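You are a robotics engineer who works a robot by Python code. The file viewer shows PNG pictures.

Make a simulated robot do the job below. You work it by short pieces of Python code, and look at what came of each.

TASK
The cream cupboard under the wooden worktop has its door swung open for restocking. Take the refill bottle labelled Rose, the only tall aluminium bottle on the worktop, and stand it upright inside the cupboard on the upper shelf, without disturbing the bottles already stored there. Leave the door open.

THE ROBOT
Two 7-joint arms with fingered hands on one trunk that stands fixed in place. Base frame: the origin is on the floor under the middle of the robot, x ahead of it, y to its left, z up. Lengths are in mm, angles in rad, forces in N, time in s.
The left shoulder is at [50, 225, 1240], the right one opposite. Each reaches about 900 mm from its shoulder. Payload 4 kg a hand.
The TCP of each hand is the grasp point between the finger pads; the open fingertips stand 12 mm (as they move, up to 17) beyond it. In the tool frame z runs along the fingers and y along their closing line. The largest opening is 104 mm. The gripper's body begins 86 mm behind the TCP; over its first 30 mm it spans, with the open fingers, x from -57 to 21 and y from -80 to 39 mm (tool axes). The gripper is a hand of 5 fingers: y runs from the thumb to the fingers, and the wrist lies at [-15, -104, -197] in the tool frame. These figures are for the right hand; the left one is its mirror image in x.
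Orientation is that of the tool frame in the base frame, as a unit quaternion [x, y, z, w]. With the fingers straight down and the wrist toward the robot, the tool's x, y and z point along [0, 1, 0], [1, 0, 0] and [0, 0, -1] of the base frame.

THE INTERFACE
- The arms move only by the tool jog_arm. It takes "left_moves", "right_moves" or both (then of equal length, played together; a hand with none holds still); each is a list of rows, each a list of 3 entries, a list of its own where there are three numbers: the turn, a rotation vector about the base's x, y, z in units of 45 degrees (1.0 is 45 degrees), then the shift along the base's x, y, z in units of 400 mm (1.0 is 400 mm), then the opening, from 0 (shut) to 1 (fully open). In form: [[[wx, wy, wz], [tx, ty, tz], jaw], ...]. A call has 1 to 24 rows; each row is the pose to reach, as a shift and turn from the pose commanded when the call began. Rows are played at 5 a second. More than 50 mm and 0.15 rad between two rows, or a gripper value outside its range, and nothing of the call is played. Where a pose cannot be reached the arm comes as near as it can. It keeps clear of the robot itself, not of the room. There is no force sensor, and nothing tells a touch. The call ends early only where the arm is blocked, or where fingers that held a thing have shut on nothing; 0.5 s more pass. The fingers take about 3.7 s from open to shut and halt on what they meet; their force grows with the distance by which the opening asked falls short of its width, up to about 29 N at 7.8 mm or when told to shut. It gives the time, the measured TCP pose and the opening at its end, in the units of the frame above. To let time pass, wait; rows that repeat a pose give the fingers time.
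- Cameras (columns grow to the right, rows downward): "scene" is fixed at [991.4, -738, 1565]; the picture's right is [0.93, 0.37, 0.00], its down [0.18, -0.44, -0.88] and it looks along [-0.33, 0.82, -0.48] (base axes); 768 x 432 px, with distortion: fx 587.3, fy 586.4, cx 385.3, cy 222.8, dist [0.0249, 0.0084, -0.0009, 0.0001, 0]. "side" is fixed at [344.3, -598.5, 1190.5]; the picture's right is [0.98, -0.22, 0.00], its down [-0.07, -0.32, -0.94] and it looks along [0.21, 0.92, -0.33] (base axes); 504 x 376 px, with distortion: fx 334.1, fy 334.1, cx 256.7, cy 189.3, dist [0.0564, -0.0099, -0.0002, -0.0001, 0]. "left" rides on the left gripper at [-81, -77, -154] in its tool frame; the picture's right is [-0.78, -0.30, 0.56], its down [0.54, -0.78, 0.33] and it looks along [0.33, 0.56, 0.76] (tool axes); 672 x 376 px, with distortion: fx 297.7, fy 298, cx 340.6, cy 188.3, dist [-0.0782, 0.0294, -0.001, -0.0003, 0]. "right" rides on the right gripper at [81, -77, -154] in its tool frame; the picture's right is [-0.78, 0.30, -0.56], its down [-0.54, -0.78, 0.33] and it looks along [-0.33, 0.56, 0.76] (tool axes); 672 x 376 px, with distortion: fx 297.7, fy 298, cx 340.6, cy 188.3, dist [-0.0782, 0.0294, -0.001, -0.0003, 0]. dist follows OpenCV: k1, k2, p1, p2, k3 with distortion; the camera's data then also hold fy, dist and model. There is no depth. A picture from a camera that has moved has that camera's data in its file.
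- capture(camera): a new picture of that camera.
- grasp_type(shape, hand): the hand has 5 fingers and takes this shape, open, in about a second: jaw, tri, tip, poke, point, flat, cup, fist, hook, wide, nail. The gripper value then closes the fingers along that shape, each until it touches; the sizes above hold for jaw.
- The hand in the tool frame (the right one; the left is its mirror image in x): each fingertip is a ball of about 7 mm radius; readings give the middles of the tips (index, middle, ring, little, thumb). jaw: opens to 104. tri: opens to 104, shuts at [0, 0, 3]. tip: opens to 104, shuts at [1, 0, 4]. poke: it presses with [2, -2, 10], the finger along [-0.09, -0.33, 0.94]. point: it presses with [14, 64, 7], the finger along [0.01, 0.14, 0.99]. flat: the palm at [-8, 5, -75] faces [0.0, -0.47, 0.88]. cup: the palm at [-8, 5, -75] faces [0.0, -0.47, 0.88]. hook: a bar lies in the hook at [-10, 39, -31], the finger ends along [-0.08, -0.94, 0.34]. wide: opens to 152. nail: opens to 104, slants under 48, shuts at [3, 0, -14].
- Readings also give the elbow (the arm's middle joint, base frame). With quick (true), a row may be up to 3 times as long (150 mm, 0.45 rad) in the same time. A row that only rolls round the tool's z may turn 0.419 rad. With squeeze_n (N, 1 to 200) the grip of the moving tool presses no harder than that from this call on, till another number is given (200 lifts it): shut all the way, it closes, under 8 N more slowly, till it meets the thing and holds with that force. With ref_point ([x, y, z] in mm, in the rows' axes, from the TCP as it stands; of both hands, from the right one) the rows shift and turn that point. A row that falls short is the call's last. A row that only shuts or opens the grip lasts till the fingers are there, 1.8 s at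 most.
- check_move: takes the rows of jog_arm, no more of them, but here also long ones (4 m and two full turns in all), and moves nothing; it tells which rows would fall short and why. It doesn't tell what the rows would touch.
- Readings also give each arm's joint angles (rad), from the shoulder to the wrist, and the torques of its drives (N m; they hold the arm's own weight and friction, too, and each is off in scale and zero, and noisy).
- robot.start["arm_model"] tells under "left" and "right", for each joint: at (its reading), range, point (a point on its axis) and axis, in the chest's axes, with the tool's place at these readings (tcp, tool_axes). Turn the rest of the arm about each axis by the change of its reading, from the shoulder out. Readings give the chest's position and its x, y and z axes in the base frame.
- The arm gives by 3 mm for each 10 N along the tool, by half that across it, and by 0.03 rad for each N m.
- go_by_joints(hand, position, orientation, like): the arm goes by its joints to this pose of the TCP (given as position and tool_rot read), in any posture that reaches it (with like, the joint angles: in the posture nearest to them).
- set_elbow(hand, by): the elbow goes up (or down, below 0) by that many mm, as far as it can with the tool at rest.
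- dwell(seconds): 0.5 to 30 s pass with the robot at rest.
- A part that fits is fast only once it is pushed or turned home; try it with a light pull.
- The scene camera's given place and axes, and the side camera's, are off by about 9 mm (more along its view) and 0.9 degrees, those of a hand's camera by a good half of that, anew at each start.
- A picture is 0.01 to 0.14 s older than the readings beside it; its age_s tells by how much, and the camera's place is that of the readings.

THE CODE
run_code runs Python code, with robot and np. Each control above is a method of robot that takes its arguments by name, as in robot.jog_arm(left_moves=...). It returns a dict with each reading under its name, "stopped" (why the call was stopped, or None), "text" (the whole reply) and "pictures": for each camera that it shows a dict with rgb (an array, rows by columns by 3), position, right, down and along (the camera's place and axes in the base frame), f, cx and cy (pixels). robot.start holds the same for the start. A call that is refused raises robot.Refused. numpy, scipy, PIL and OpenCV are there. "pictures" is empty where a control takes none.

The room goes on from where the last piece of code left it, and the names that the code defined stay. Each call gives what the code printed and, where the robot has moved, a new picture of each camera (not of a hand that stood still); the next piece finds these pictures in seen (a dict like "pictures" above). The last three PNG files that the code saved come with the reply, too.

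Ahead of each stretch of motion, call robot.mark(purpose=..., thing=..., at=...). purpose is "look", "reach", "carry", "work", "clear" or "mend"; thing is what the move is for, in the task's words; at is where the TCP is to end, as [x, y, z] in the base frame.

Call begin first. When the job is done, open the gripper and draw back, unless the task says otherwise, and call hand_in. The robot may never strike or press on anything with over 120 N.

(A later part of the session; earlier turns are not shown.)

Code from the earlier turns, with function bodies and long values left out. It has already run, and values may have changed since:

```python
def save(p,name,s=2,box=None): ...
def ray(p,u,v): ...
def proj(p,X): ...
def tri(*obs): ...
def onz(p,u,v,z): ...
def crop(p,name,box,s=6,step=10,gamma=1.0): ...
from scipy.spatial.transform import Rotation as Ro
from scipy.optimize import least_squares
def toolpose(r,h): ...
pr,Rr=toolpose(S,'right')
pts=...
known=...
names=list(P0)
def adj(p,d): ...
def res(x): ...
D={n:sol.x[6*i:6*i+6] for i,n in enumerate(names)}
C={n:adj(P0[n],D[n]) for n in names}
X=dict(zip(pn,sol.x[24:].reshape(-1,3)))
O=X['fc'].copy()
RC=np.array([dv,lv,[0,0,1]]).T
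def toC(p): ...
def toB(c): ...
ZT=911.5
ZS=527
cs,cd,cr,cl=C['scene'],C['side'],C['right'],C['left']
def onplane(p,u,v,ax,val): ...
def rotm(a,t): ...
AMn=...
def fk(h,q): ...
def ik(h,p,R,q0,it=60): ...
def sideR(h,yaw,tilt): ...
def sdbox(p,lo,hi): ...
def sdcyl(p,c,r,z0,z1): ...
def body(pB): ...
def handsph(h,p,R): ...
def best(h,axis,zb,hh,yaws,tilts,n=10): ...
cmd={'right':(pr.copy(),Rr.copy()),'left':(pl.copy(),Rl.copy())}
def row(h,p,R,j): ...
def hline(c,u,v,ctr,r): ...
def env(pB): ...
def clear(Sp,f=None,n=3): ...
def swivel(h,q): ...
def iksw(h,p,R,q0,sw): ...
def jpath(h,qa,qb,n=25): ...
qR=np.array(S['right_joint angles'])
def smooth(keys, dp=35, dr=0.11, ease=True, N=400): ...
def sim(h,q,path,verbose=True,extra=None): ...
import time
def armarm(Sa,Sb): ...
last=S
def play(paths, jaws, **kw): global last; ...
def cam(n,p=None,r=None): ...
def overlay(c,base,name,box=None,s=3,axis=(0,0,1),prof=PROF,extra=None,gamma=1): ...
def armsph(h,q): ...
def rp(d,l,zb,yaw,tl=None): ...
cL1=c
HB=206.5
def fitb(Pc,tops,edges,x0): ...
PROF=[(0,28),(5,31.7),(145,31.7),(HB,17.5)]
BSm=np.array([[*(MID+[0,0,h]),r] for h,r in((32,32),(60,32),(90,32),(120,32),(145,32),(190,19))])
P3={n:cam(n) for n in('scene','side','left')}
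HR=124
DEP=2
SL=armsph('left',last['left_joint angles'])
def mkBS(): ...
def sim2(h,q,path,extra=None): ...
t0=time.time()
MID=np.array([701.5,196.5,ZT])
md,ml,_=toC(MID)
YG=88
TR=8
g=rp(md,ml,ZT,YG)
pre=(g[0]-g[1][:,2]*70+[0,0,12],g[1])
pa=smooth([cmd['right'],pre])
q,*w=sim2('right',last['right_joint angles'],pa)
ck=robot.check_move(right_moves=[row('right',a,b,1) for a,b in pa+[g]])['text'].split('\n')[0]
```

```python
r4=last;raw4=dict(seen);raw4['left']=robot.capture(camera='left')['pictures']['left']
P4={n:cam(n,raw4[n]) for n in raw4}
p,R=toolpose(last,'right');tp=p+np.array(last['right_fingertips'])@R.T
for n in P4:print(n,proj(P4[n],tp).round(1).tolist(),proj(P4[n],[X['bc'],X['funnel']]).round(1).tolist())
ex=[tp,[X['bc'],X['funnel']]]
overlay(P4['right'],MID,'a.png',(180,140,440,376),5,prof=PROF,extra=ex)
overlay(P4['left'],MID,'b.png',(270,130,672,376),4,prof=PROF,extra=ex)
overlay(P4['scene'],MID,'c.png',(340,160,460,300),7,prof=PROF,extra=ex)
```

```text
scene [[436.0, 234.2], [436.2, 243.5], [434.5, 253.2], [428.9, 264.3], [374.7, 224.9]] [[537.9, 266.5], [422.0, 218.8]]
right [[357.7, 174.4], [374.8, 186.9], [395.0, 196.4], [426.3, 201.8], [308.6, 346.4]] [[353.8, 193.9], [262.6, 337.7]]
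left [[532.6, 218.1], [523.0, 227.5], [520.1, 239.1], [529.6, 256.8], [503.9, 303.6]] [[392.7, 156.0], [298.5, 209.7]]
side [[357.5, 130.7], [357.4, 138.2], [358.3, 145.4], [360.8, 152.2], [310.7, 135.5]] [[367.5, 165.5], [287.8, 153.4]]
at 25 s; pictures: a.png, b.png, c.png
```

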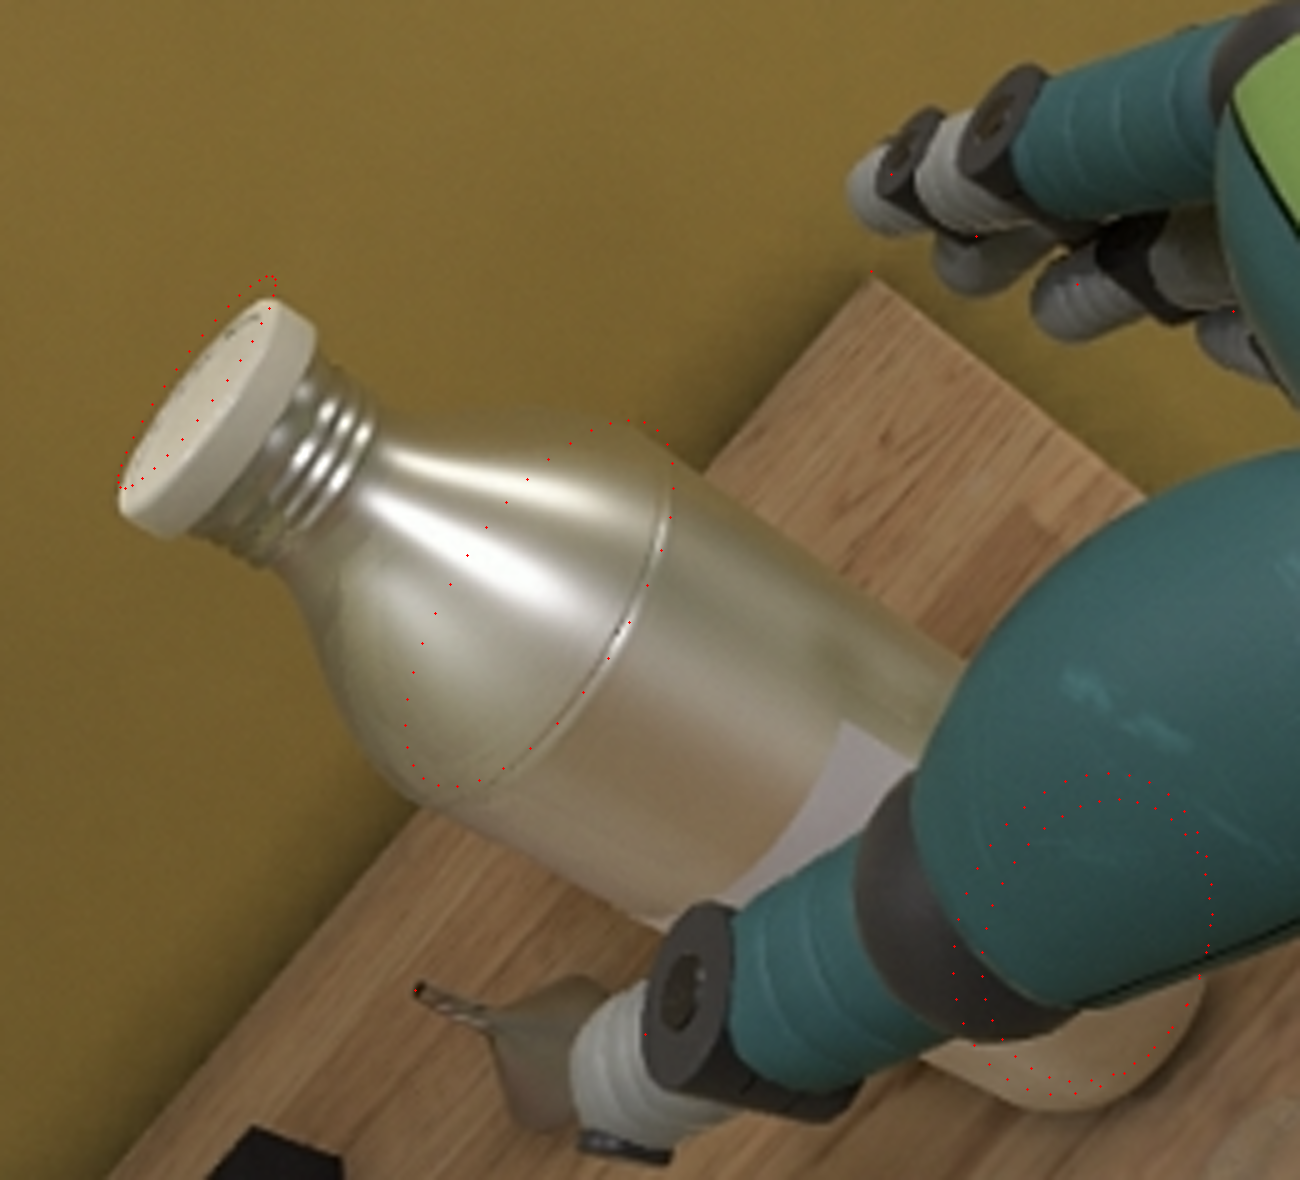

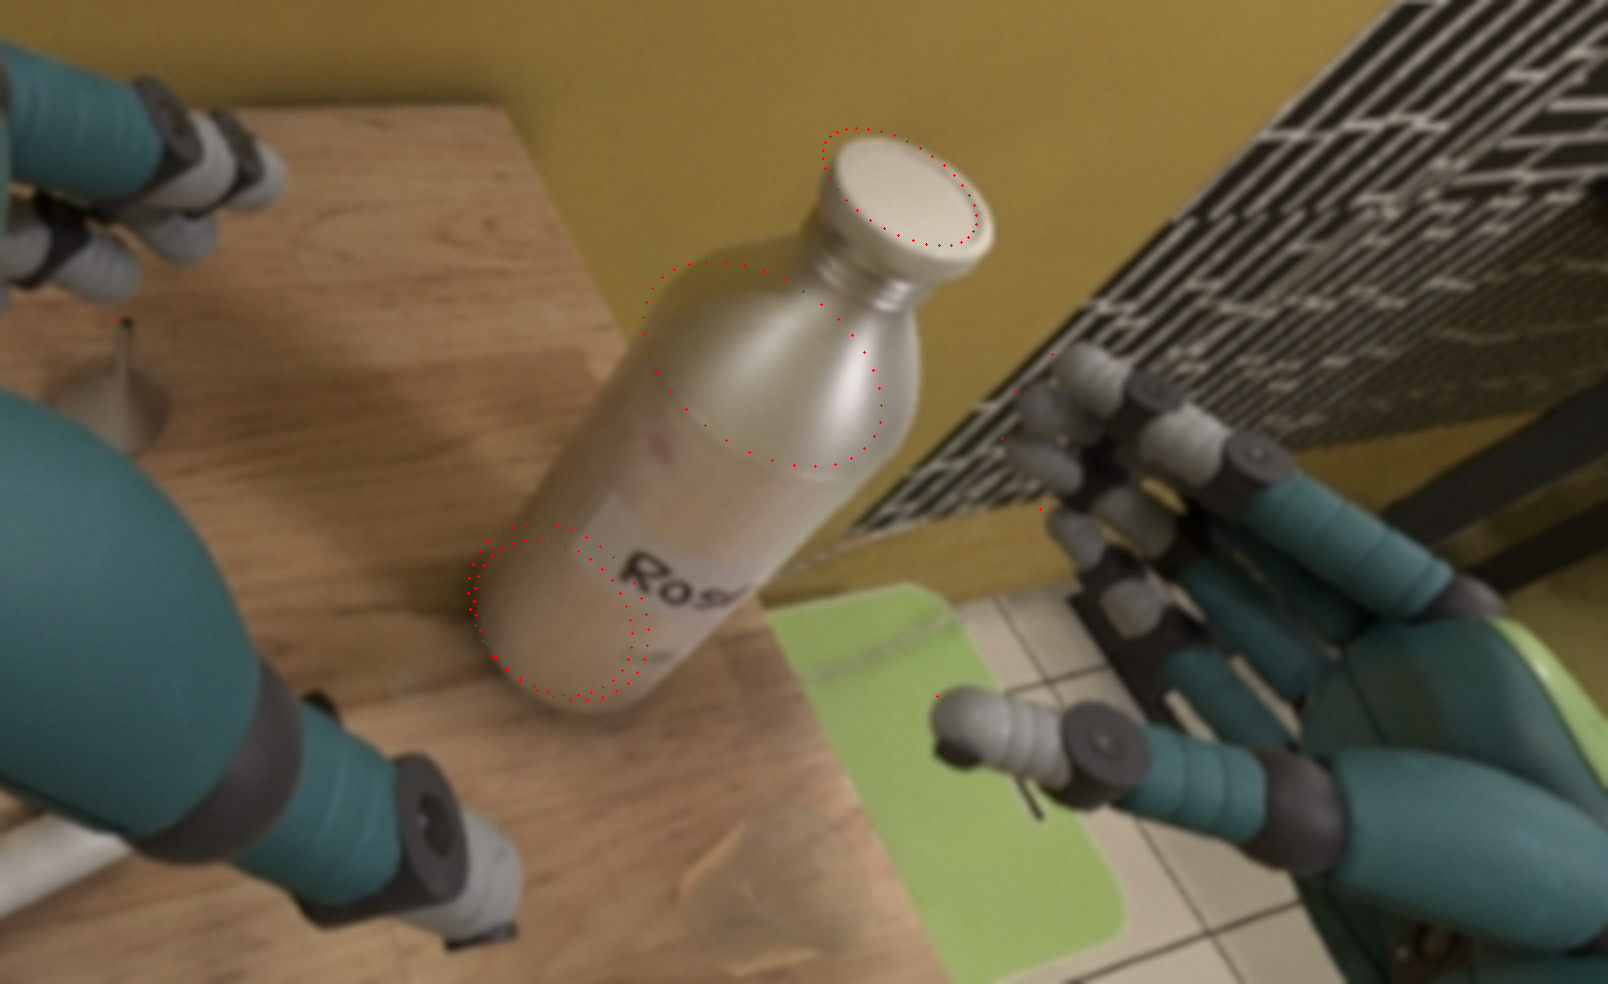

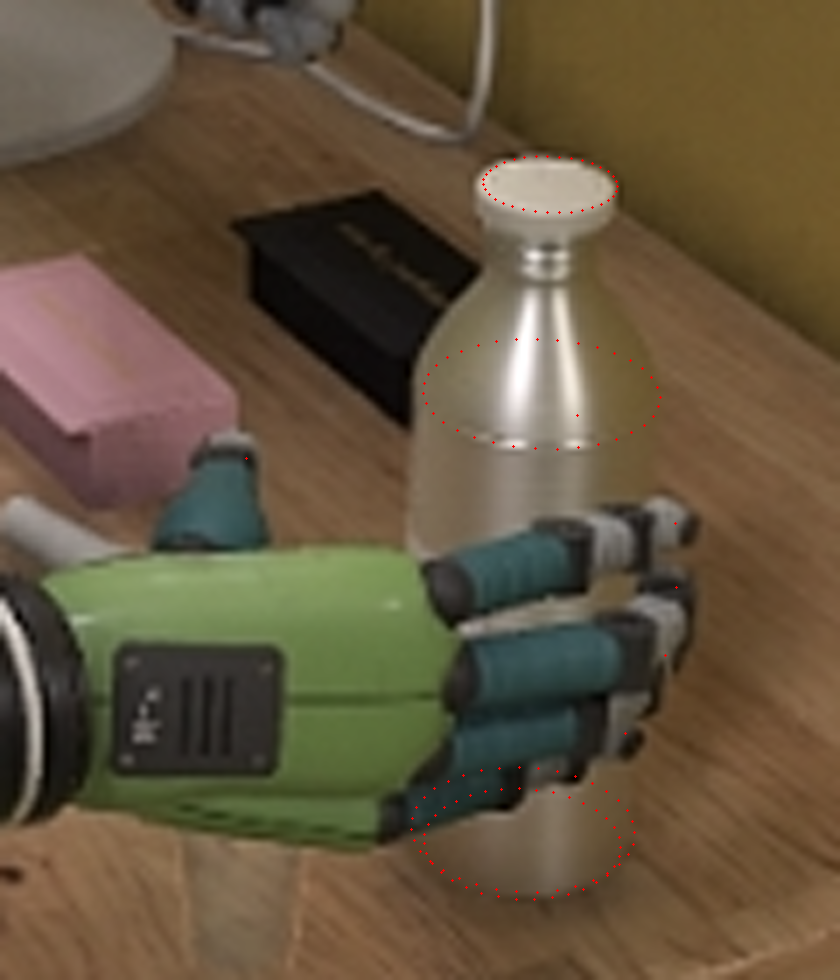

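```python
def adjc(p,d):
    M=np.array([p['right'],p['down'],p['along']]).T
    return adj(p,np.r_[M@d[:3],M@d[3:]])
views={'scene':('scene',cs),'side':('side',cd),'right':('right',cr),'left':('left',cl),'l1':('left',cL1),'l4':('left',P4['left']),'r4':('right',P4['right'])}
pts2={k:dict(v) for k,v in pts.items()}
pts2['top'].update(l1=(563,174));pts2['bc'].update(l1=(477.5,205),l4=(395.3,156),r4=(354.1,195.1));pts2['funnel'].update(l4=(301.3,209.8),r4=(263.5,337.5))
pts2['top2']={'scene':(418,185.8),'side':(325.5,105.1),'l4':(497.5,178),'r4':(219.1,219.9)}
pL4,RL4=toolpose(last,'left');tl4=pL4+np.array(last['left_fingertips'])@RL4.T
known2=known+[('r4',tp[i],uv) for i,uv in enumerate([(357.1,178.5),(374.5,190.5),(393.9,199.5),(427.5,206.5)])]+[('l4',tp[i],uv) for i,uv in enumerate([(540.3,222),(530.3,231.5),(527.5,243.5),(537,261.5),(511.5,309.5)])]+[('l4',tl4[i],uv) for i,uv in enumerate([(333,174),(315.8,187.5),(296.5,197)])]+[('scene',tp[0],(435.5,234.3)),('scene',tp[4],(372.5,225.5))]
pn2=list(pts2);X0=np.array([tri(*[(views[c][1],*uv) for c,uv in pts2[k].items()])[0] for k in pn2])
Dc={n:np.r_[np.array([C[n]['right'],C[n]['down'],C[n]['along']])@D[n][:3],np.array([C[n]['right'],C[n]['down'],C[n]['along']])@D[n][3:]] for n in names}
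def res2(x):
    E={n:x[6*i:6*i+6] for i,n in enumerate(names)};V={k:adjc(v,E[n]) for k,(n,v) in views.items()}
    Y=dict(zip(pn2,x[24:].reshape(-1,3)));r=[]
    for n in names:
        s=1 if n in('scene','side') else .55;d=E[n]+Dc[n]
        r+=list(d[:3]/(6*s))+list(d[3:]/(np.radians(.55)*s))
    for k in pn2:
        for c,uv in pts2[k].items(): r+=list((proj(V[c],Y[k])[0]-uv)/.7)
    for c,Z,uv in known2: r+=list((proj(V[c],Z)[0]-uv)/(1. if c in('scene','side') else 1.8))
    zs=np.array([Y[k][2] for k in('fc','bc','knot1','knot2','blkbot')]);r+=list((zs-zs.mean())/.7)
    r+=list((Y['fc']-Y['fcl'])[:2]/1)+[(Y['top']-Y['top2'])[2]/.5]
    return np.array(r)
sol=least_squares(res2,np.r_[np.zeros(24),X0.ravel()],x_scale=np.r_[np.tile([1,1,1,.001,.001,.001],4),np.ones(X0.size)],loss='soft_l1')
E={n:sol.x[6*i:6*i+6] for i,n in enumerate(names)};Y=dict(zip(pn2,sol.x[24:].reshape(-1,3)));V={k:adjc(v,E[n]) for k,(n,v) in views.items()}
for n in names: print(n,E[n][:3].round(1),np.degrees(E[n][3:]).round(2))
for k in('fc','fcl','bc','top','top2','funnel','shelfc'): print(k,Y[k].round(1),toC(Y[k]),[(proj(V[c],Y[k])[0]-uv).round(1).tolist() for c,uv in pts2[k].items()])
print([(proj(V[c],Z)[0]-uv).round(1).tolist() for c,Z,uv in known2])
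def cam2(n,p=None,r=None):return adjc(cam(n,p,r),E[n])
```

```text
scene [-9.3  0.8  0.5] [ 0.06  0.66 -0.05]
right [ 0.8 -2.5  1.7] [ 0.1  -0.14  0.28]
left [-4.  -4.5  3. ] [-0.06 -0.14  0.32]
side [-2.4 -0.1  2.9] [ 0.02  0.29 -0.04]
fc [ 530.6 -123.9  910.3] [3.000e+00 8.000e-01 9.103e+02] [[-0.1, -0.1], [0.2, -0.1]]
fcl [ 530.7 -123.9  873.9] [3.100e+00 7.000e-01 8.739e+02] [[-0.0, 0.0], [-0.1, -0.0]]
bc [928.4 345.  910.2] [617.9  -1.1 910.2] [[-0.1, -0.3], [0.1, 0.1], [0.1, -0.1], [0.2, 1.1], [-0.6, -0.3], [-0.4, -0.5]]
top [ 799.2  273.7 1116.5] [ 480.    51.7 1116.5] [[-0.1, 0.1], [-0.1, 0.0], [0.1, -0.2]]
top2 [ 703.4  199.7 1116.6] [ 361.7   77.2 1116.6] [[0.0, 0.4], [-0.1, 0.2], [0.1, -0.3], [0.1, 0.2]]
funnel [666.5 367.3 959. ] [466.1 213.5 959. ] [[0.1, 0.1], [0.3, -0.1], [-0.0, 0.2], [0.0, 0.2], [0.1, -0.2], [-0.2, -0.0]]
shelfc [210.5 244.3 518.6] [ 78.1 482.8 518.6] [[0.0, 0.3], [-0.1, -0.3]]
[[-0.2, -0.1], [-0.3, -0.1], [0.0, 0.2], [-0.5, -0.1], [0.0, -0.3], [-0.1, -0.2], [-0.7, -0.0], [0.4, -0.3], [0.2, 0.1], [1.4, 0.5], [-0.8, -1.0], [-1.3, -0.8], [-1.1, -1.0], [-1.4, -1.4], [-1.1, -1.6], [0.5, -0.5], [-1.0, 0.1], [0.4, -0.0], [-0.3, 1.2], [-0.9, 0.1], [0.6, -0.5]]
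at 25 s; pictures: none, as the robot has not moved
```

```python
ZT=910.5
MID=np.array([703.2,199.2,ZT]);md,ml,_=toC(MID);DEP=1.5;HR=124
g=rp(md,ml,ZT,YG)
pa=smooth([cmd['right'],g],dp=24);q,*w=sim2('right',last['right_joint angles'],pa);print(q.round(2),w)
robot.mark(purpose='reach',thing='refill bottle labelled Rose',at=g[0].round().tolist())
r=play({'right':pa+[pa[-1]]},{'right':[1]*len(pa)+[0]})
```

```text
[ 0.86 -0.08 -0.75  0.97  1.3  -0.33  0.69] [(21, 'beaker', 13, 4), (44, 'chest', 0, 4), np.float64(0.06), 0, np.float64(0.33)]
stopped: None t 28.3
right [ 703.8  202.3 1033.9] C [ 364.    78.6 1033.9] err [ 0.5  1.7 -0.4] 0.007 gap 53.1 q [ 0.902 -0.038 -0.857  0.965  1.386 -0.267  0.714] sw 37 el [332.7, -196.1, 1032.4] [(20, 'beaker', 14), (32, 'cup', 20), (67, 'top', 28)]
 tq [20.18, -2.1, 5.08, 4.48, 0.3, 0.94, -0.1] tips [[5.3, 34.6, 3.8], [-10.5, 35.6, 3.6], [-27.7, 35.8, 0.1], [-43.9, 34.1, -11.6], [1.2, -35.1, 2.8]]
{"right joints allow a turn about the tool's z of": [0.0, 0.0]}
at 28 s; pictures: scene, right, side
```

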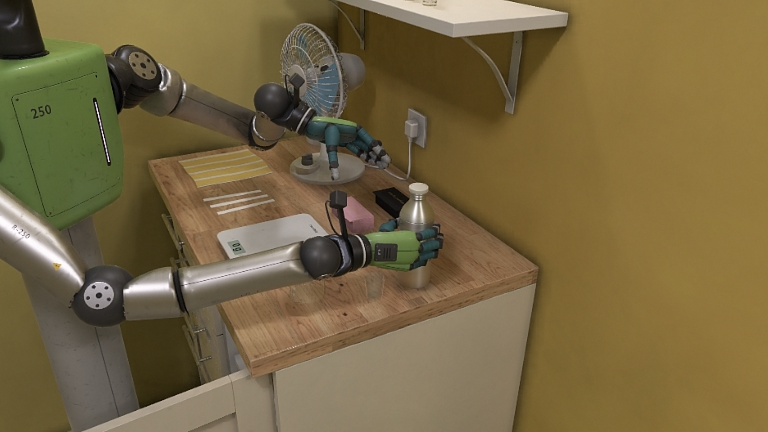

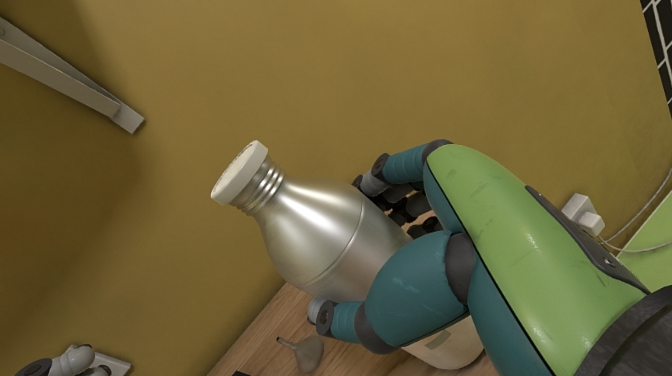

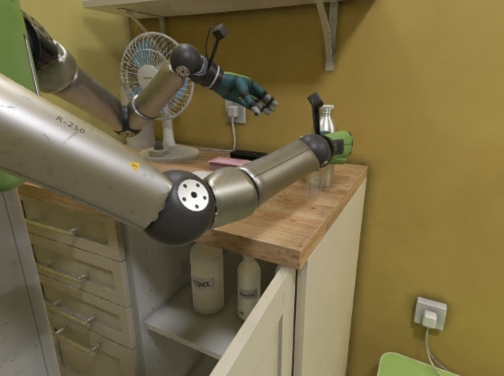

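```python
r5=last;raw5=dict(seen);raw5['left']=robot.capture(camera='left')['pictures']['left']
p,R=cmd['right']
pa=[(p+[0,0,z],R) for z in(6,18,32,40)]
robot.mark(purpose='carry',thing='refill bottle labelled Rose',at=rp(135,235,523,85)[0].round().tolist())
r=play({'right':pa},{'right':0})
lf=robot.capture(camera='left')['pictures']['left']
save(np.hstack([raw5['left']['rgb'][110:340,350:600],lf['rgb'][110:340,350:600]]),'a.png',3)
```

```text
stopped: None t 29.6
right [ 704.2  201.3 1074.1] C [ 363.5   77.6 1074.1] err [ 0.9  0.7 -0.2] 0.003 gap 51.4 q [ 0.965 -0.003 -0.901  1.037  1.183 -0.293  1.014] sw 42 el [346.9, -210.3, 1050.8] [(50, 'beaker', 13), (72, 'cup', 20), (104, 'top', 9)]
 tq [24.86, -3.52, 6.7, 5.41, 0.39, 1.91, 0.02] tips [[5.4, 34.7, 3.2], [-10.8, 34.5, 4.1], [-27.7, 35.8, 0.1], [-43.9, 34.1, -11.6], [-0.1, -35.6, 2.5]]
{"right joints allow a turn about the tool's z of": [1.571, 0.0]}
at 30 s; pictures: scene, right, side, a.png
```

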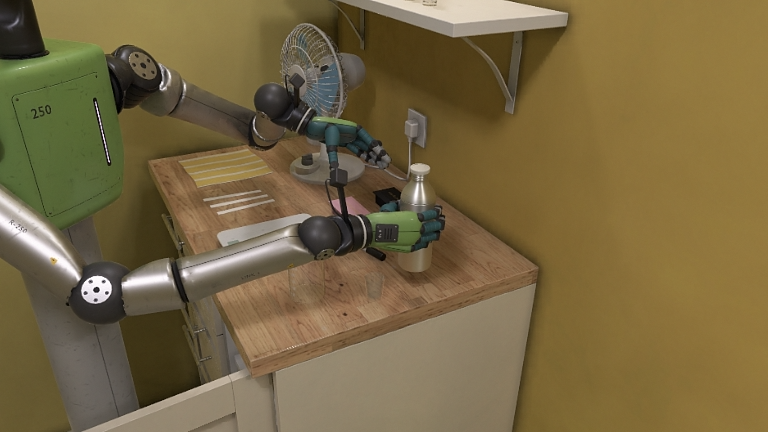

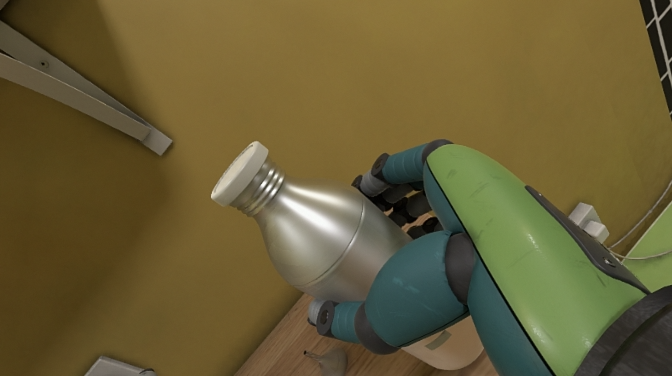

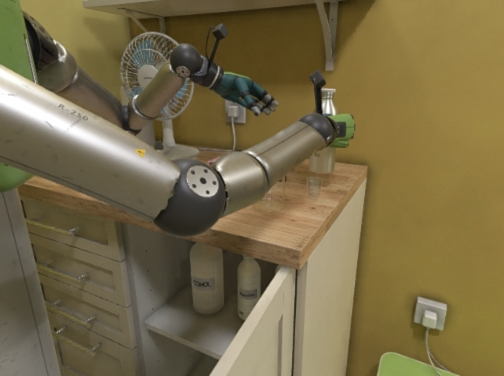

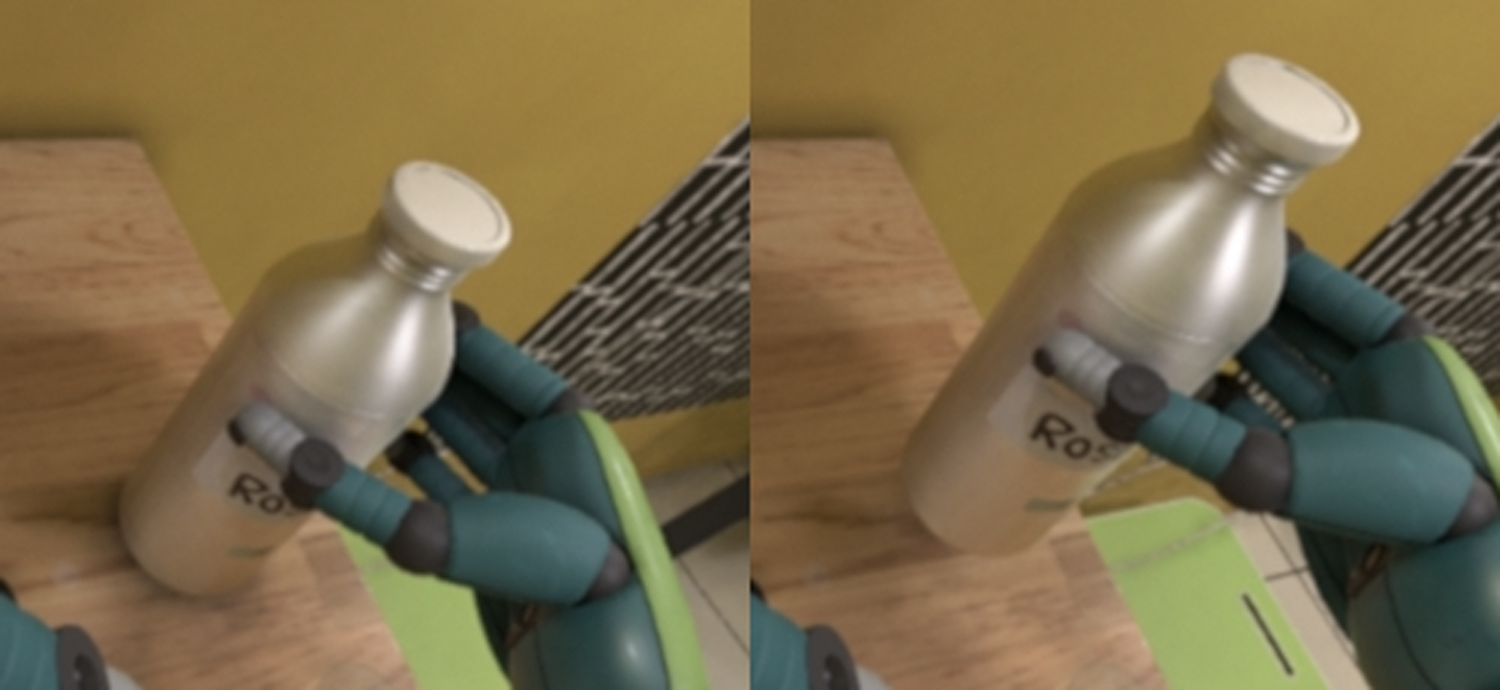

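```python
raw6=dict(seen);r6=last
ZS=523;BS=mkBS()
for y2 in(76,82):
  lp,yp=238,82
  keys=[cmd['right'],rp(335,62,ZT+78,87),rp(260,38,ZT+90,86),rp(130,22,ZT+90,84),rp(-10,60,ZT+65,y2+1),rp(-85,125,ZT-25,y2),rp(-90,185,ZT-170,y2+2),rp(-65,228,ZS+60,yp)]
  pa=smooth(keys,dp=37);print(len(pa))
  q,w=sim('right',last['right_joint angles'],pa,y2==82,BS);print(w,q.round(2))
  pb=smooth([keys[-1],rp(0,lp,ZS+28,yp),rp(135,lp,ZS+20,yp),rp(135,lp,ZS-5,yp)],dp=35)
  q,w=sim('right',q,pb,y2==82);print(w,q.round(2))
  print(robot.check_move(right_moves=[row('right',a,b,0) for a,b in pa[:24]])['text'].split('\n')[0])
  print(robot.check_move(right_moves=[row('right',a,b,0) for a,b in (pa+pb)[::-2][::-1]])['text'].split('\n')[0])
```

```text
25
(33, 'top', 48, 13) [-0.19  0.53 -0.85  1.44  0.3   0.53  1.44]
(29, 'b2', 29, 7) [ 0.24 -0.03 -0.97  0.6   0.25  0.68  1.5 ]
every row is in reach
every row is in reach
25
0 [ 355.2   73.  1090.5] [ 0.96  0.02 -0.86  1.1   1.07 -0.34  1.12] 0 sw 40 el [ 344. -215. 1049.] [(44, 'cup', 44), (55, 'top', 36)] [(59, 'chest', 0)]
1 [ 331.5   60.6 1114. ] [ 0.94  0.07 -0.81  1.23  0.96 -0.43  1.23] 0 sw 39 el [ 340. -236. 1044.] [(39, 'cup', 44), (78, 'top', 36)] [(64, 'chest', 0)]
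2 [ 297.7   48.6 1121.5] [ 0.89  0.15 -0.77  1.36  0.93 -0.48  1.28] 0 sw 39 el [ 330. -265. 1033.] [(40, 'cup', 44), (86, 'top', 36)] [(70, 'chest', 0)]
3 [ 262.3   39.1 1124.3] [ 0.84  0.24 -0.74  1.48  0.92 -0.52  1.32] 0 sw 39 el [ 316. -294. 1023.] [(42, 'cup', 42), (72, 'beaker', 43)] [(77, 'chest', 0)]
4 [ 226.5   31.2 1124.3] [ 0.79  0.32 -0.71  1.6   0.92 -0.54  1.34] 0 sw 40 el [ 300. -323. 1014.] [(43, 'cup', 41), (53, 'beaker', 43)] [(83, 'chest', 0)]
5 [ 190.3   25.3 1124.3] [ 0.74  0.41 -0.68  1.71  0.93 -0.56  1.37] 0 sw 42 el [ 281. -352. 1008.] [(44, 'beaker', 43), (54, 'cup', 41)] [(90, 'chest', 0)]
6 [ 153.7   22.4 1124.3] [ 0.67  0.49 -0.64  1.81  0.94 -0.57  1.39] 0 sw 43 el [ 259. -380. 1005.] [(40, 'beaker', 42), (75, 'door', 5)] [(98, 'chest', 0)]
7 [ 117.   24. 1124.] [ 0.61  0.58 -0.6   1.91  0.95 -0.57  1.42] 0 sw 45 el [ 234. -407. 1003.] [(43, 'beaker', 42), (74, 'door', 5)] [(105, 'chest', 0)]
8 [  80.8   29.1 1120.7] [ 0.52  0.67 -0.55  2.01  0.97 -0.55  1.44] 0 sw 48 el [ 206. -433. 1005.] [(57, 'beaker', 41), (75, 'door', 5)] [(114, 'chest', 0)]
9 [  45.5   37.1 1114.9] [ 0.43  0.76 -0.5   2.1   0.99 -0.51  1.45] 0 sw 52 el [ 174. -459. 1010.] [(72, 'beaker', 41), (79, 'top', 36)] [(122, 'chest', 0)]
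10 [  11.8   49.1 1106.6] [ 0.31  0.85 -0.45  2.19  0.99 -0.46  1.46] 0 sw 56 el [ 139. -481. 1018.] [(71, 'top', 36), (92, 'beaker', 41)] [(131, 'chest', 0)]
11 [ -17.6   67.3 1094.7] [ 0.16  0.91 -0.38  2.28  0.96 -0.4   1.48] 0 sw 59 el [ 103. -496. 1025.] [(59, 'top', 41), (98, 'ceil', 48)] [(137, 'chest', 0)]
12 [ -41.6   86.4 1074.7] [-0.01  0.94 -0.32  2.33  0.9  -0.33  1.48] 0 sw 62 el [  67. -504. 1029.] [(40, 'top', 48), (81, 'door', 46)] [(141, 'chest', 0)]
13 [ -62.   104.1 1049.7] [-0.17  0.96 -0.29  2.36  0.86 -0.24  1.45] 0 sw 65 el [  35. -509. 1035.] [(32, 'top', 48), (65, 'door', 46)] [(143, 'chest', 0)]
14 [ -78.6  120.1 1021.3] [-0.3   0.97 -0.29  2.35  0.82 -0.13  1.41] 0 sw 69 el [  10. -511. 1041.] [(44, 'top', 48), (57, 'door', 46)] [(144, 'chest', 0)]
15 [-89.3 134.7 989.4] [-0.36  0.98 -0.34  2.32  0.78 -0.03  1.36] 0 sw 72 el [  -4. -511. 1044.] [(54, 'top', 36), (65, 'door', 46)] [(144, 'chest', 0)]
16 [-93.3 149.8 956.2] [-0.36  0.97 -0.44  2.25  0.74  0.06  1.33] 0 sw 74 el [  -6. -508. 1041.] [(45, 'door', 25), (51, 'top', 31)] [(143, 'chest', 0)]
17 [-93.3 164.5 922.6] [-0.33  0.94 -0.55  2.18  0.7   0.14  1.31] 0 sw 75 el [  -4. -502. 1032.] [(36, 'door', 25), (45, 'top', 30)] [(140, 'chest', 0)]
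18 [-91.  177.9 888.5] [-0.29  0.91 -0.66  2.09  0.66  0.21  1.3 ] 0 sw 74 el [   0. -493. 1020.] [(40, 'top', 29), (47, 'door', 25)] [(132, 'chest', 17)]
19 [-87.7 189.  853.7] [-0.25  0.86 -0.75  1.99  0.61  0.27  1.29] 0 sw 72 el [   5. -482. 1005.] [(39, 'top', 29), (58, 'door', 25)] [(130, 'chest', 17)]
20 [-83.8 199.4 818.7] [-0.22  0.8  -0.82  1.87  0.58  0.34  1.29] 0 sw 70 el [   8. -467.  990.] [(55, 'top', 39), (68, 'door', 25)] [(124, 'chest', 0)]
21 [-79.  209.6 783.7] [-0.19  0.74 -0.87  1.75  0.54  0.4   1.3 ] 0 sw 66 el [  12. -449.  973.] [(60, 'top', 40), (79, 'door', 25)] [(117, 'chest', 0)]
22 [-72.9 219.  748.7] [-0.16  0.67 -0.92  1.62  0.51  0.47  1.3 ] 0 sw 61 el [  16. -429.  957.] [(72, 'top', 40), (88, 'door', 25)] [(108, 'chest', 0)]
23 [-67.1 225.7 720.8] [-0.14  0.6  -0.95  1.5   0.49  0.53  1.31] 0 sw 57 el [  21. -410.  944.] [(89, 'top', 40), (95, 'door', 25)] [(100, 'chest', 0)]
24 [-63.7 228.8 706.8] [-0.12  0.57 -0.97  1.44  0.48  0.56  1.31] 0 sw 55 el [  24. -400.  937.] [(98, 'top', 40), (99, 'door', 25)] [(95, 'chest', 0)]
(32, 'top', 48, 13) [-0.12  0.57 -0.97  1.44  0.48  0.56  1.31]
0 [-51.3 231.3 698.4] [-0.1   0.53 -0.98  1.39  0.47  0.57  1.31] 0 sw 50 el [  30. -388.  930.] [(101, 'door', 25), (141, 'rwall', 26)] [(90, 'chest', 0)]
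1 [-25.3 235.7 683.2] [-0.05  0.45 -1.    1.29  0.46  0.58  1.32] 0 sw 43 el [  45. -363.  918.] [(106, 'door', 25), (130, 'shelf', 28)] [(79, 'chest', 0)]
2 [  3.6 239.  674.5] [-0.    0.38 -1.02  1.21  0.45  0.57  1.33] 0 sw 38 el [  60. -339.  909.] [(107, 'shelf', 28), (109, 'door', 25)] [(68, 'chest', 0)]
3 [ 34.  240.3 672.5] [ 0.04  0.31 -1.02  1.14  0.45  0.56  1.33] 0 sw 34 el [  75. -316.  903.] [(95, 'shelf', 28), (110, 'door', 25)] [(58, 'chest', 0)]
4 [ 64.5 240.5 671.6] [ 0.09  0.25 -1.03  1.07  0.45  0.54  1.33] 0 sw 31 el [  92. -294.  899.] [(90, 'b3', 29), (91, 'shelf', 28)] [(48, 'chest', 0)]
5 [ 95. 240. 671.] [ 0.14  0.18 -1.04  0.99  0.44  0.54  1.34] 0 sw 29 el [ 110. -270.  898.] [(65, 'b2', 29), (66, 'b3', 29)] [(38, 'chest', 0)]
6 [125.4 239.2 669.6] [ 0.2   0.1  -1.05  0.88  0.44  0.55  1.36] 0 sw 28 el [ 130. -243.  899.] [(38, 'b2', 29), (46, 'b3', 29)] [(26, 'chest', 0)]
7 [136.3 238.8 654. ] [ 0.25  0.03 -1.08  0.71  0.43  0.63  1.4 ] 0 sw 29 el [ 146. -219.  903.] [(29, 'b2', 29), (39, 'b3', 26)] [(16, 'chest', 0)]
8 [136.3 238.8 641.8] [ 0.27 -0.01 -1.1   0.6   0.42  0.7   1.44] 0 sw 30 el [ 153. -203.  906.] [(29, 'b2', 29), (39, 'b3', 26)] [(10, 'chest', 0)]
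(29, 'b2', 29, 7) [ 0.27 -0.01 -1.1   0.6   0.42  0.7   1.44]
every row is in reach
every row is in reach
at 30 s; pictures: scene, side
```

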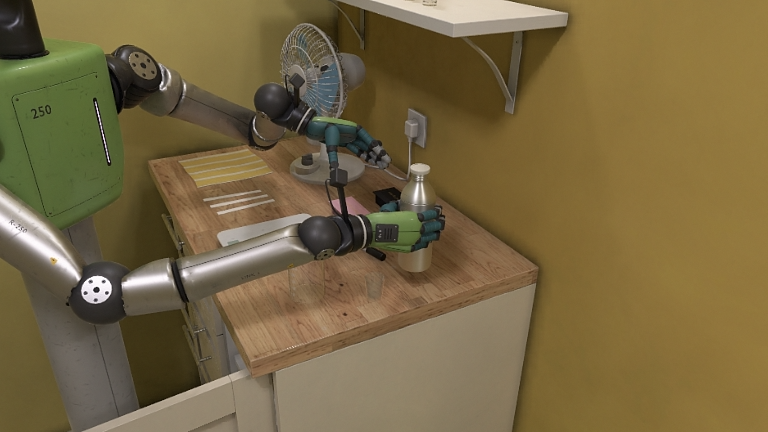

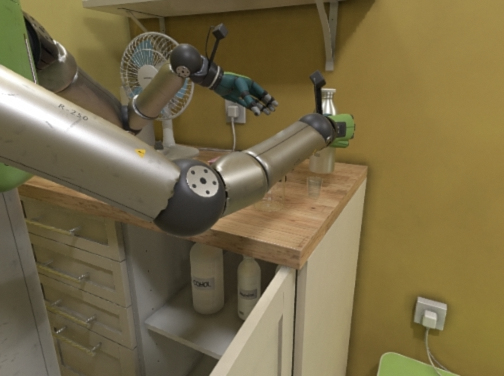

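```python
keys=[cmd['right'],rp(335,62,ZT+78,87),rp(260,38,ZT+90,86),rp(130,22,ZT+90,84),rp(-12,64,ZT+65,81),rp(-85,132,ZT-25,80),rp(-90,192,ZT-170,82),rp(-68,228,ZS+70,82)]
pa=smooth(keys,dp=38);print(len(pa))
q,w=sim('right',last['right_joint angles'],pa,False,BS);print(w,q.round(2))
ck=robot.check_move(right_moves=[row('right',a,b,0) for a,b in pa])['text'].split('\n')[0];print(ck)
assert w[0]>28 and ck.startswith('every')
robot.mark(purpose='carry',thing='refill bottle labelled Rose',at=rp(135,238,523,82)[0].round().tolist())
r=play({'right':pa},{'right':0})
```

```text
24
(35, 'top', 48, 13) [-0.17  0.57 -0.9   1.49  0.41  0.52  1.36]
every row is in reach
stopped: None t 34.8
right [312.  -30.3 715.6] C [-66.4 228.2 715.6] err [ 0.7 -0.1 -1.2] 0.005 gap 50.2 q [-0.169  0.569 -0.904  1.48   0.407  0.532  1.358] sw 53 el [10.0, -398.0, 938.9] [(99, 'door', 25), (141, 'ceil', 29), (143, 'top', 26)]
 tq [4.27, 3.79, 3.0, 6.67, -0.01, 2.09, 0.0] tips [[5.4, 34.7, 3.2], [-10.8, 34.5, 4.1], [-27.7, 35.8, 0.1], [-42.9, 33.2, -11.7], [-0.1, -35.6, 2.5]]
{"right joints allow a turn about the tool's z of": [3.84, -6.283]}
at 35 s; pictures: scene, right, side
```

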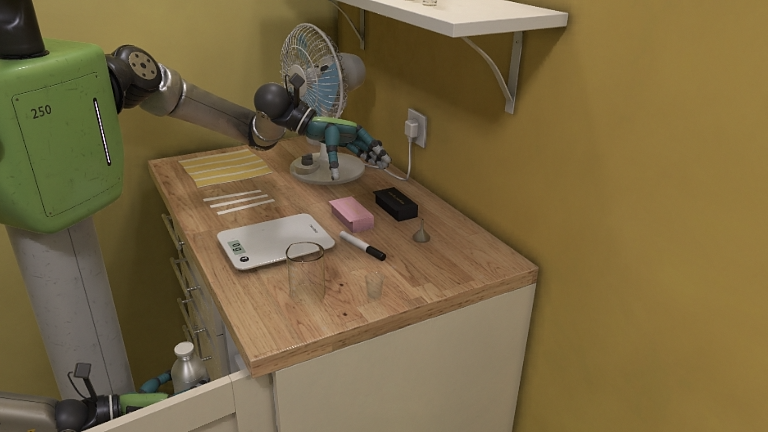

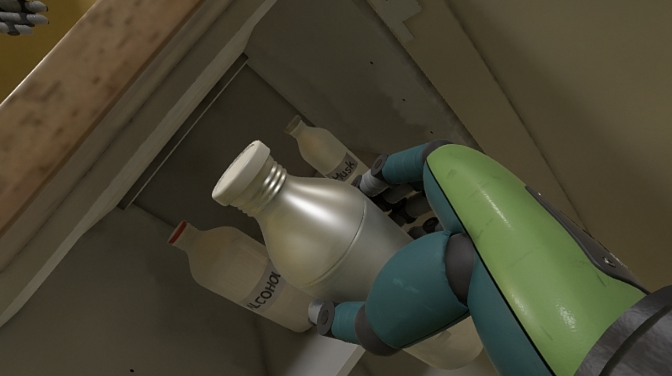

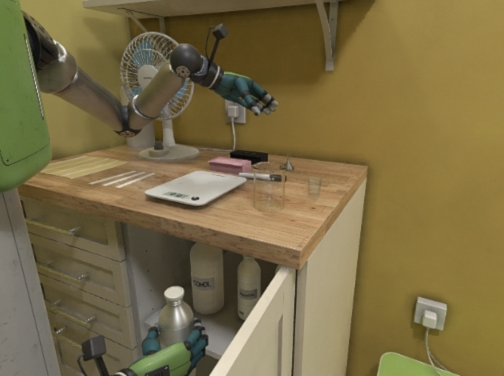

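```python
raw7=dict(seen);r7=last;P7={n:cam2(n) for n in('scene','side','right')}
crop(P7['right'],'a.png',(150,190,400,376),6,gamma=.6)
crop(P7['right'],'b.png',(0,0,672,376),2,step=40,gamma=.55)
save(np.hstack([raw6['right']['rgb'][120:376,190:510],raw7['right']['rgb'][120:376,190:510]]),'c.png',2.5)
```

```text
at 35 s; pictures: a.png, b.png, c.png
```

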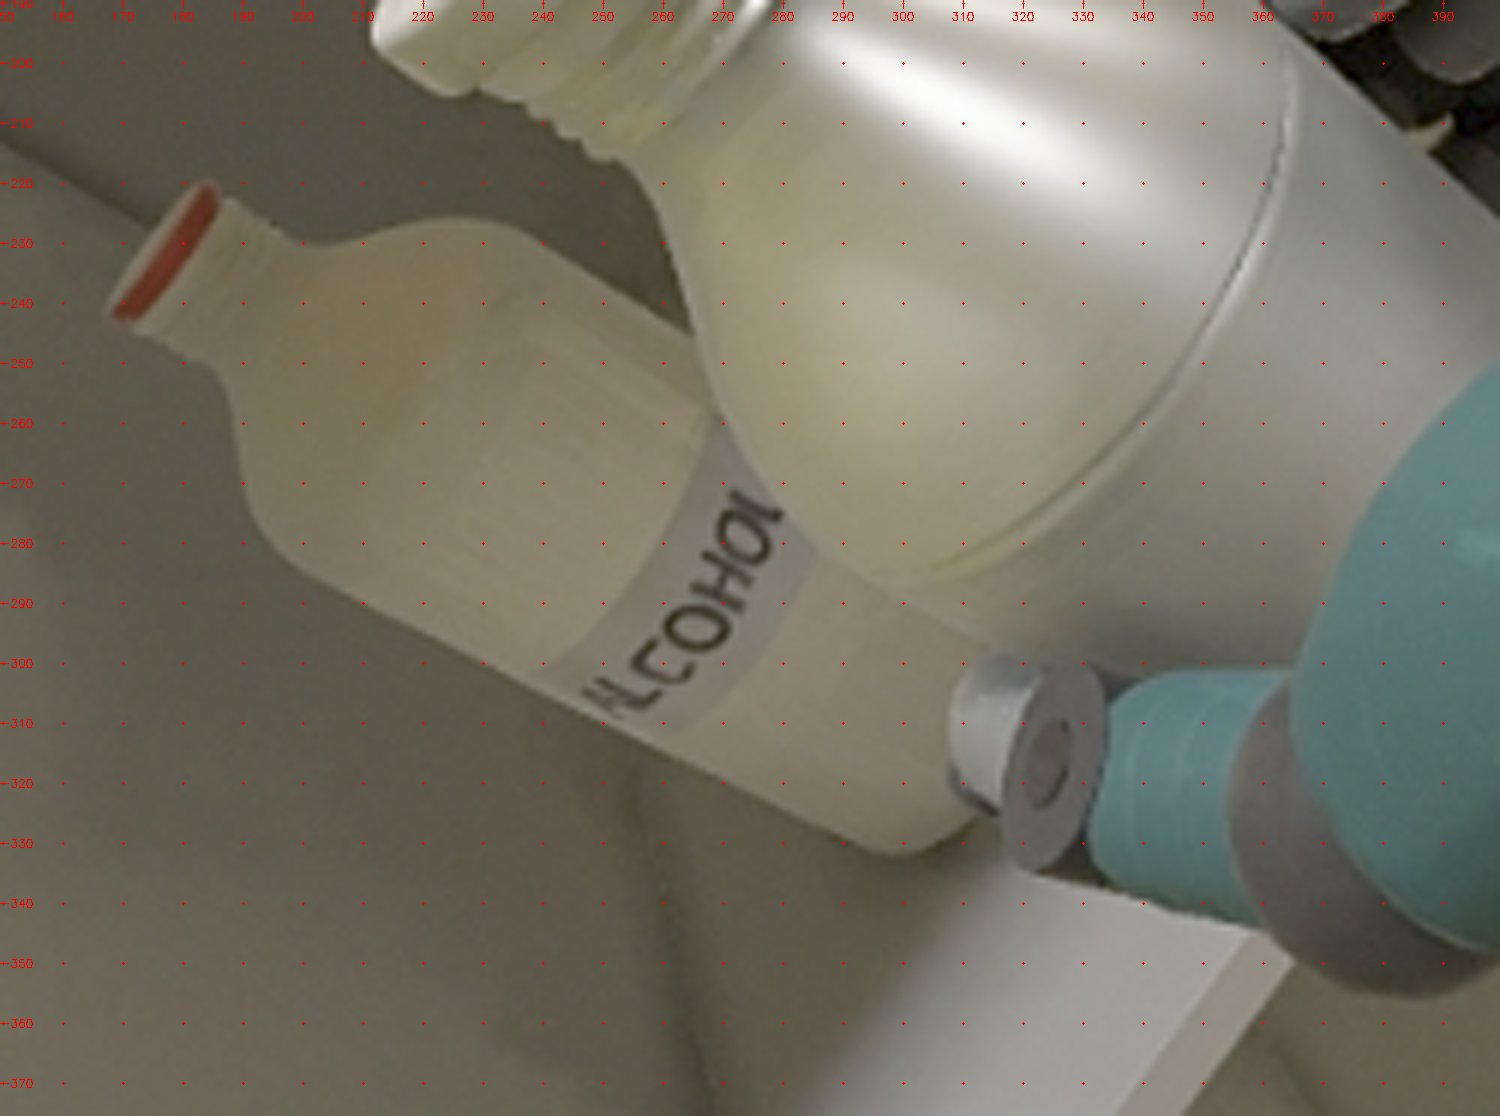

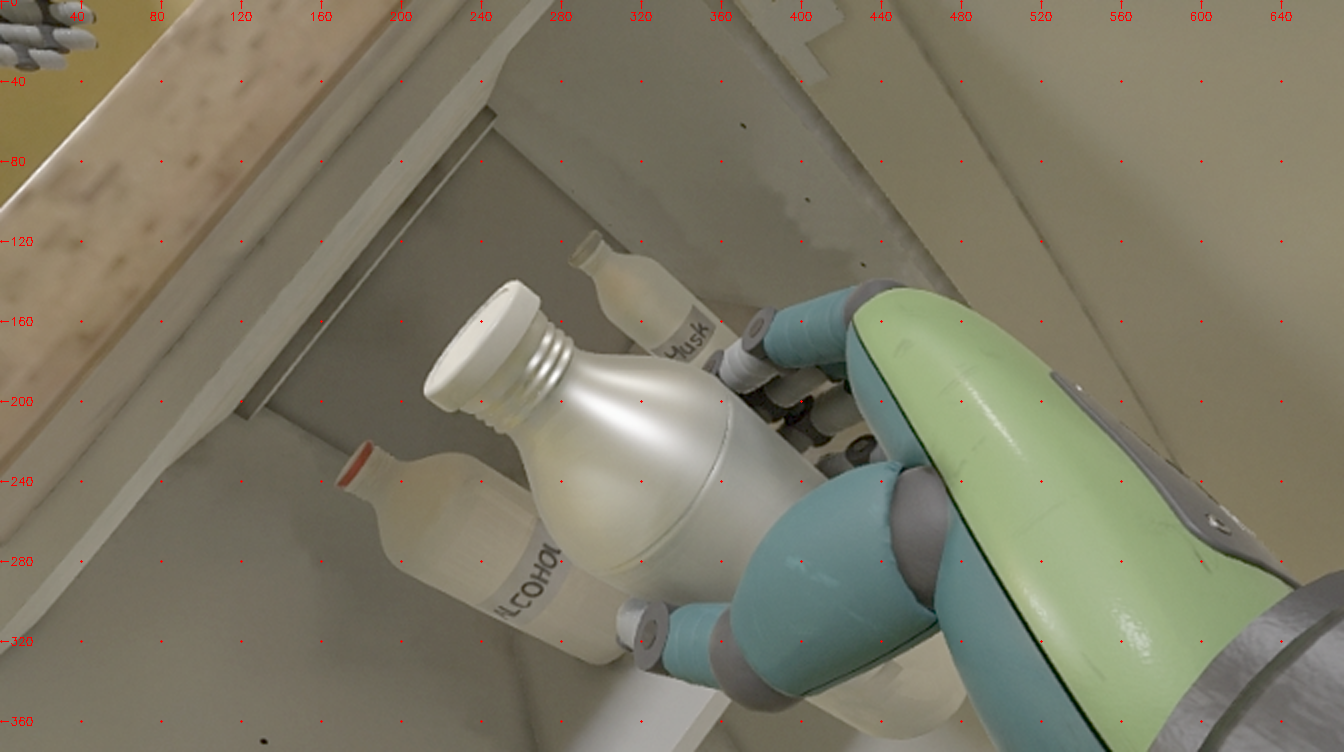

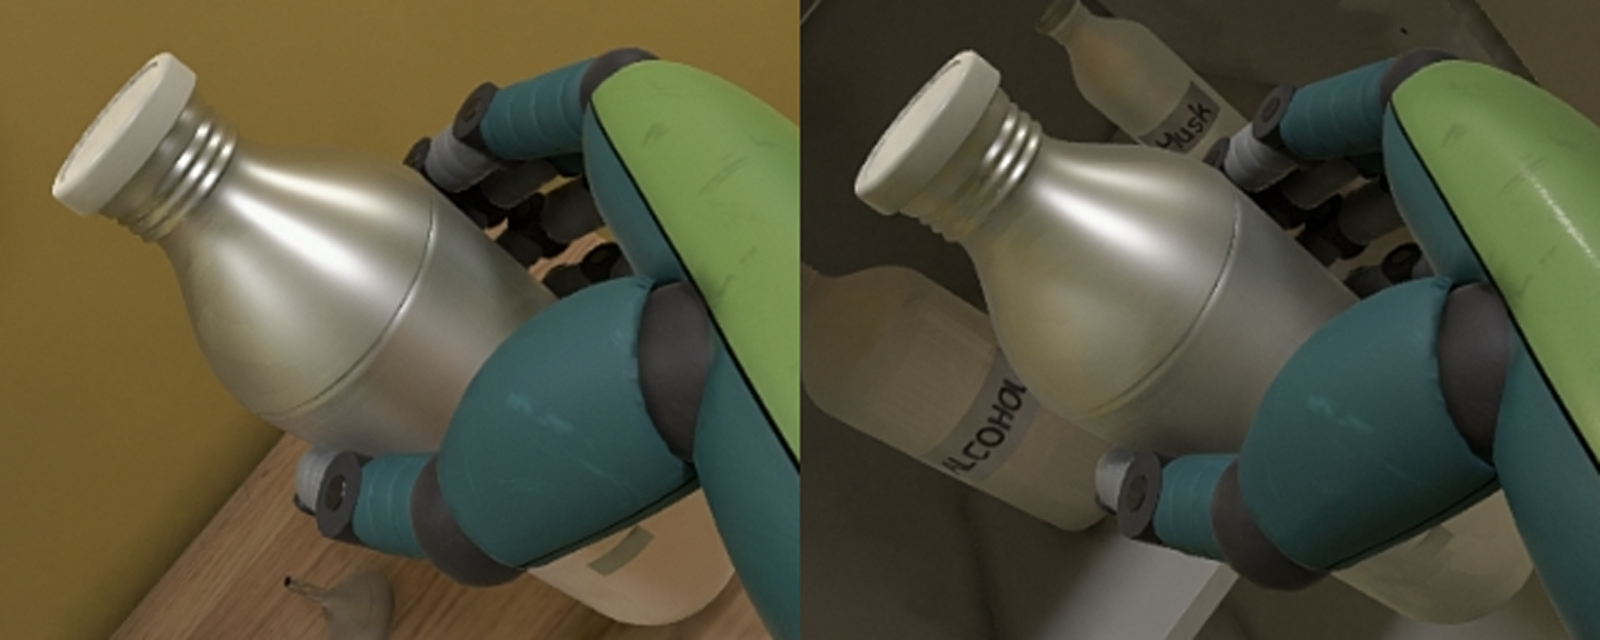

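```python
vs,vr,vc=V['side'],P7['right'],V['scene']
def rayC(c,u,v):
    o,d=ray(c,u,v);return (o-O)@RC,d@RC
def ld(c,uv,pt,a):
    o,d=rayC(c,*uv);n=np.cross(d,a);n/=np.linalg.norm(n);return n@(np.array(pt)-o)
def fitcyl(obs,x0,r=None):
    s=least_squares(lambda x:[abs(ld(c,uv,[x[0],x[1],0],[0,0,1]))-x[2] for c,uv in obs]+([(x[2]-r)*.3] if r else []),x0);return s.x.round(1),s.fun.round(1)
alc=fitcyl([(vs,(189.8,260)),(vs,(192.2,298)),(vs,(222.6,260)),(vs,(223.7,298)),(vr,(210,290.2)),(vr,(280,324.3)),(vr,(245,233)),(vr,(262,243.5))],[210,359,46]);print('alc',alc)
print('H of label',toC(tri((vs,201,283),(vr,270,286.5))[0]),tri((vs,201,283),(vr,270,286.5))[1])
print('hole',toC(tri((vs,146,250.3),(vr,131.5,370.5))[0]),tri((vs,146,250.3),(vr,131.5,370.5))[1])
musk=fitcyl([(vs,(275,274)),(vr,(335,136.5)),(vr,(360,158)),(vr,(308,164)),(vr,(322,174.5))],[215,105,32],32);print('musk',musk)
def f(x):
    z,df,lw=x
    return [ld(vr,(356,344.5),[df,0,z],[0,1,0]),ld(vr,(335,375.3),[df,0,z],[0,1,0]),ld(vs,(144,322),[df,0,z],[0,1,0]),ld(vs,(221,355),[df,0,z],[0,1,0]),ld(vc,(234,355.5),[df,0,z],[0,1,0]),ld(vc,(240,369),[df,0,z],[0,1,0])*0,
      ld(vr,(258,335),[0,lw,z],[1,0,0]),ld(vr,(268.5,375),[0,lw,z],[1,0,0]),ld(vs,(144,322),[0,lw,z],[1,0,0]),ld(vs,(188,284),[0,lw,z],[1,0,0]),ld(vc,(234,355.5),[0,lw,z],[1,0,0])]
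s=least_squares(f,[523,70,480]);print('shelf z, front d, wall l',s.x.round(1),s.fun.round(1))
for z in(515,520,525,530):
    print(z,[round(float(np.linalg.norm(onplane(c,*uv,2,z)[:2]-alc[0][:2])),1) for c,uv in((vs,(207,314)),(vr,(299,332)),(vr,(311,327)))],'b2',onplane(vs,247,320.5,2,z))
print('held top',toC(tri((P7['scene'],184,347.5),(P7['side'],174.3,292))[0]),'expected',toC(rp(-68,228,ZS+70,82)[0]-[0,0,HR-HB]))
zs=s.x[0]
ln=[toB(np.c_[np.full(60,s.x[1]),np.linspace(30,s.x[2],60),np.full(60,zs)]),toB(np.c_[np.linspace(s.x[1],560,60),np.full(60,s.x[2]),np.full(60,zs)])]
th=np.linspace(0,2*np.pi,36)
def circ(d,l,r,z):return toB(np.c_[d+r*np.cos(th),l+r*np.sin(th),np.full(36,z)])
fb=onplane(vs,248.5,320.8,2,zs);o,d=rayC(vs,248.5,320.8);b2=fb[:2]+d[:2]/np.linalg.norm(d[:2])*29;print('b2',b2,[ld(vs,uv,[*b2,0],[0,0,1]) for uv in((237,280),(260.5,280))])
ex=ln+[circ(*alc[0],zs+h) for h in(5,150)]+[circ(*musk[0],zs+h) for h in(5,140)]+[circ(*b2,32,zs+h) for h in(5,140)]
hb=toB([-68,228,ZS+70])
overlay(vs,hb,'a.png',(110,200,330,376),5,prof=[],extra=ex,gamma=.7)
overlay(vr,hb,'b.png',(120,100,520,376),3,prof=PROF,extra=ex,gamma=.6)
```

```text
alc (array([224.8, 363.7,  47.8]), array([-0.6, -0.3, -0.1, -0.5,  0.6,  0.3,  0.3,  0.4]))
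H of label [182.8 354.2 620.1] [1.6, 1.6]
hole [120.  490.8 724.7] [1.3, 1.3]
musk (array([171.6, 149.2,  27.1]), array([-0. , -1. ,  0.8,  0.5, -0.7, -1.5]))
shelf z, front d, wall l [513.7  80.  489.4] [-0.1  1.5 -1.  -0.8  0.4  0.   2.1  1.  -2.4 -1.   0.2]
515 [42.1, 46.5, 45.4] b2 [218.  224.5 515. ]
520 [48.1, 48.2, 51.0] b2 [212.9 221.6 520. ]
525 [54.2, 50.9, 57.1] b2 [207.8 218.8 525. ]
530 [60.3, 54.6, 63.3] b2 [202.7 216.  530. ]
held top [-68.2 223.  799.8] expected [-66.7 228.8 799.3]
b2 [245.73808379 234.72493782] [np.float64(32.287079427614636), np.float64(-35.11457095068859)]
at 35 s; pictures: a.png, b.png
```

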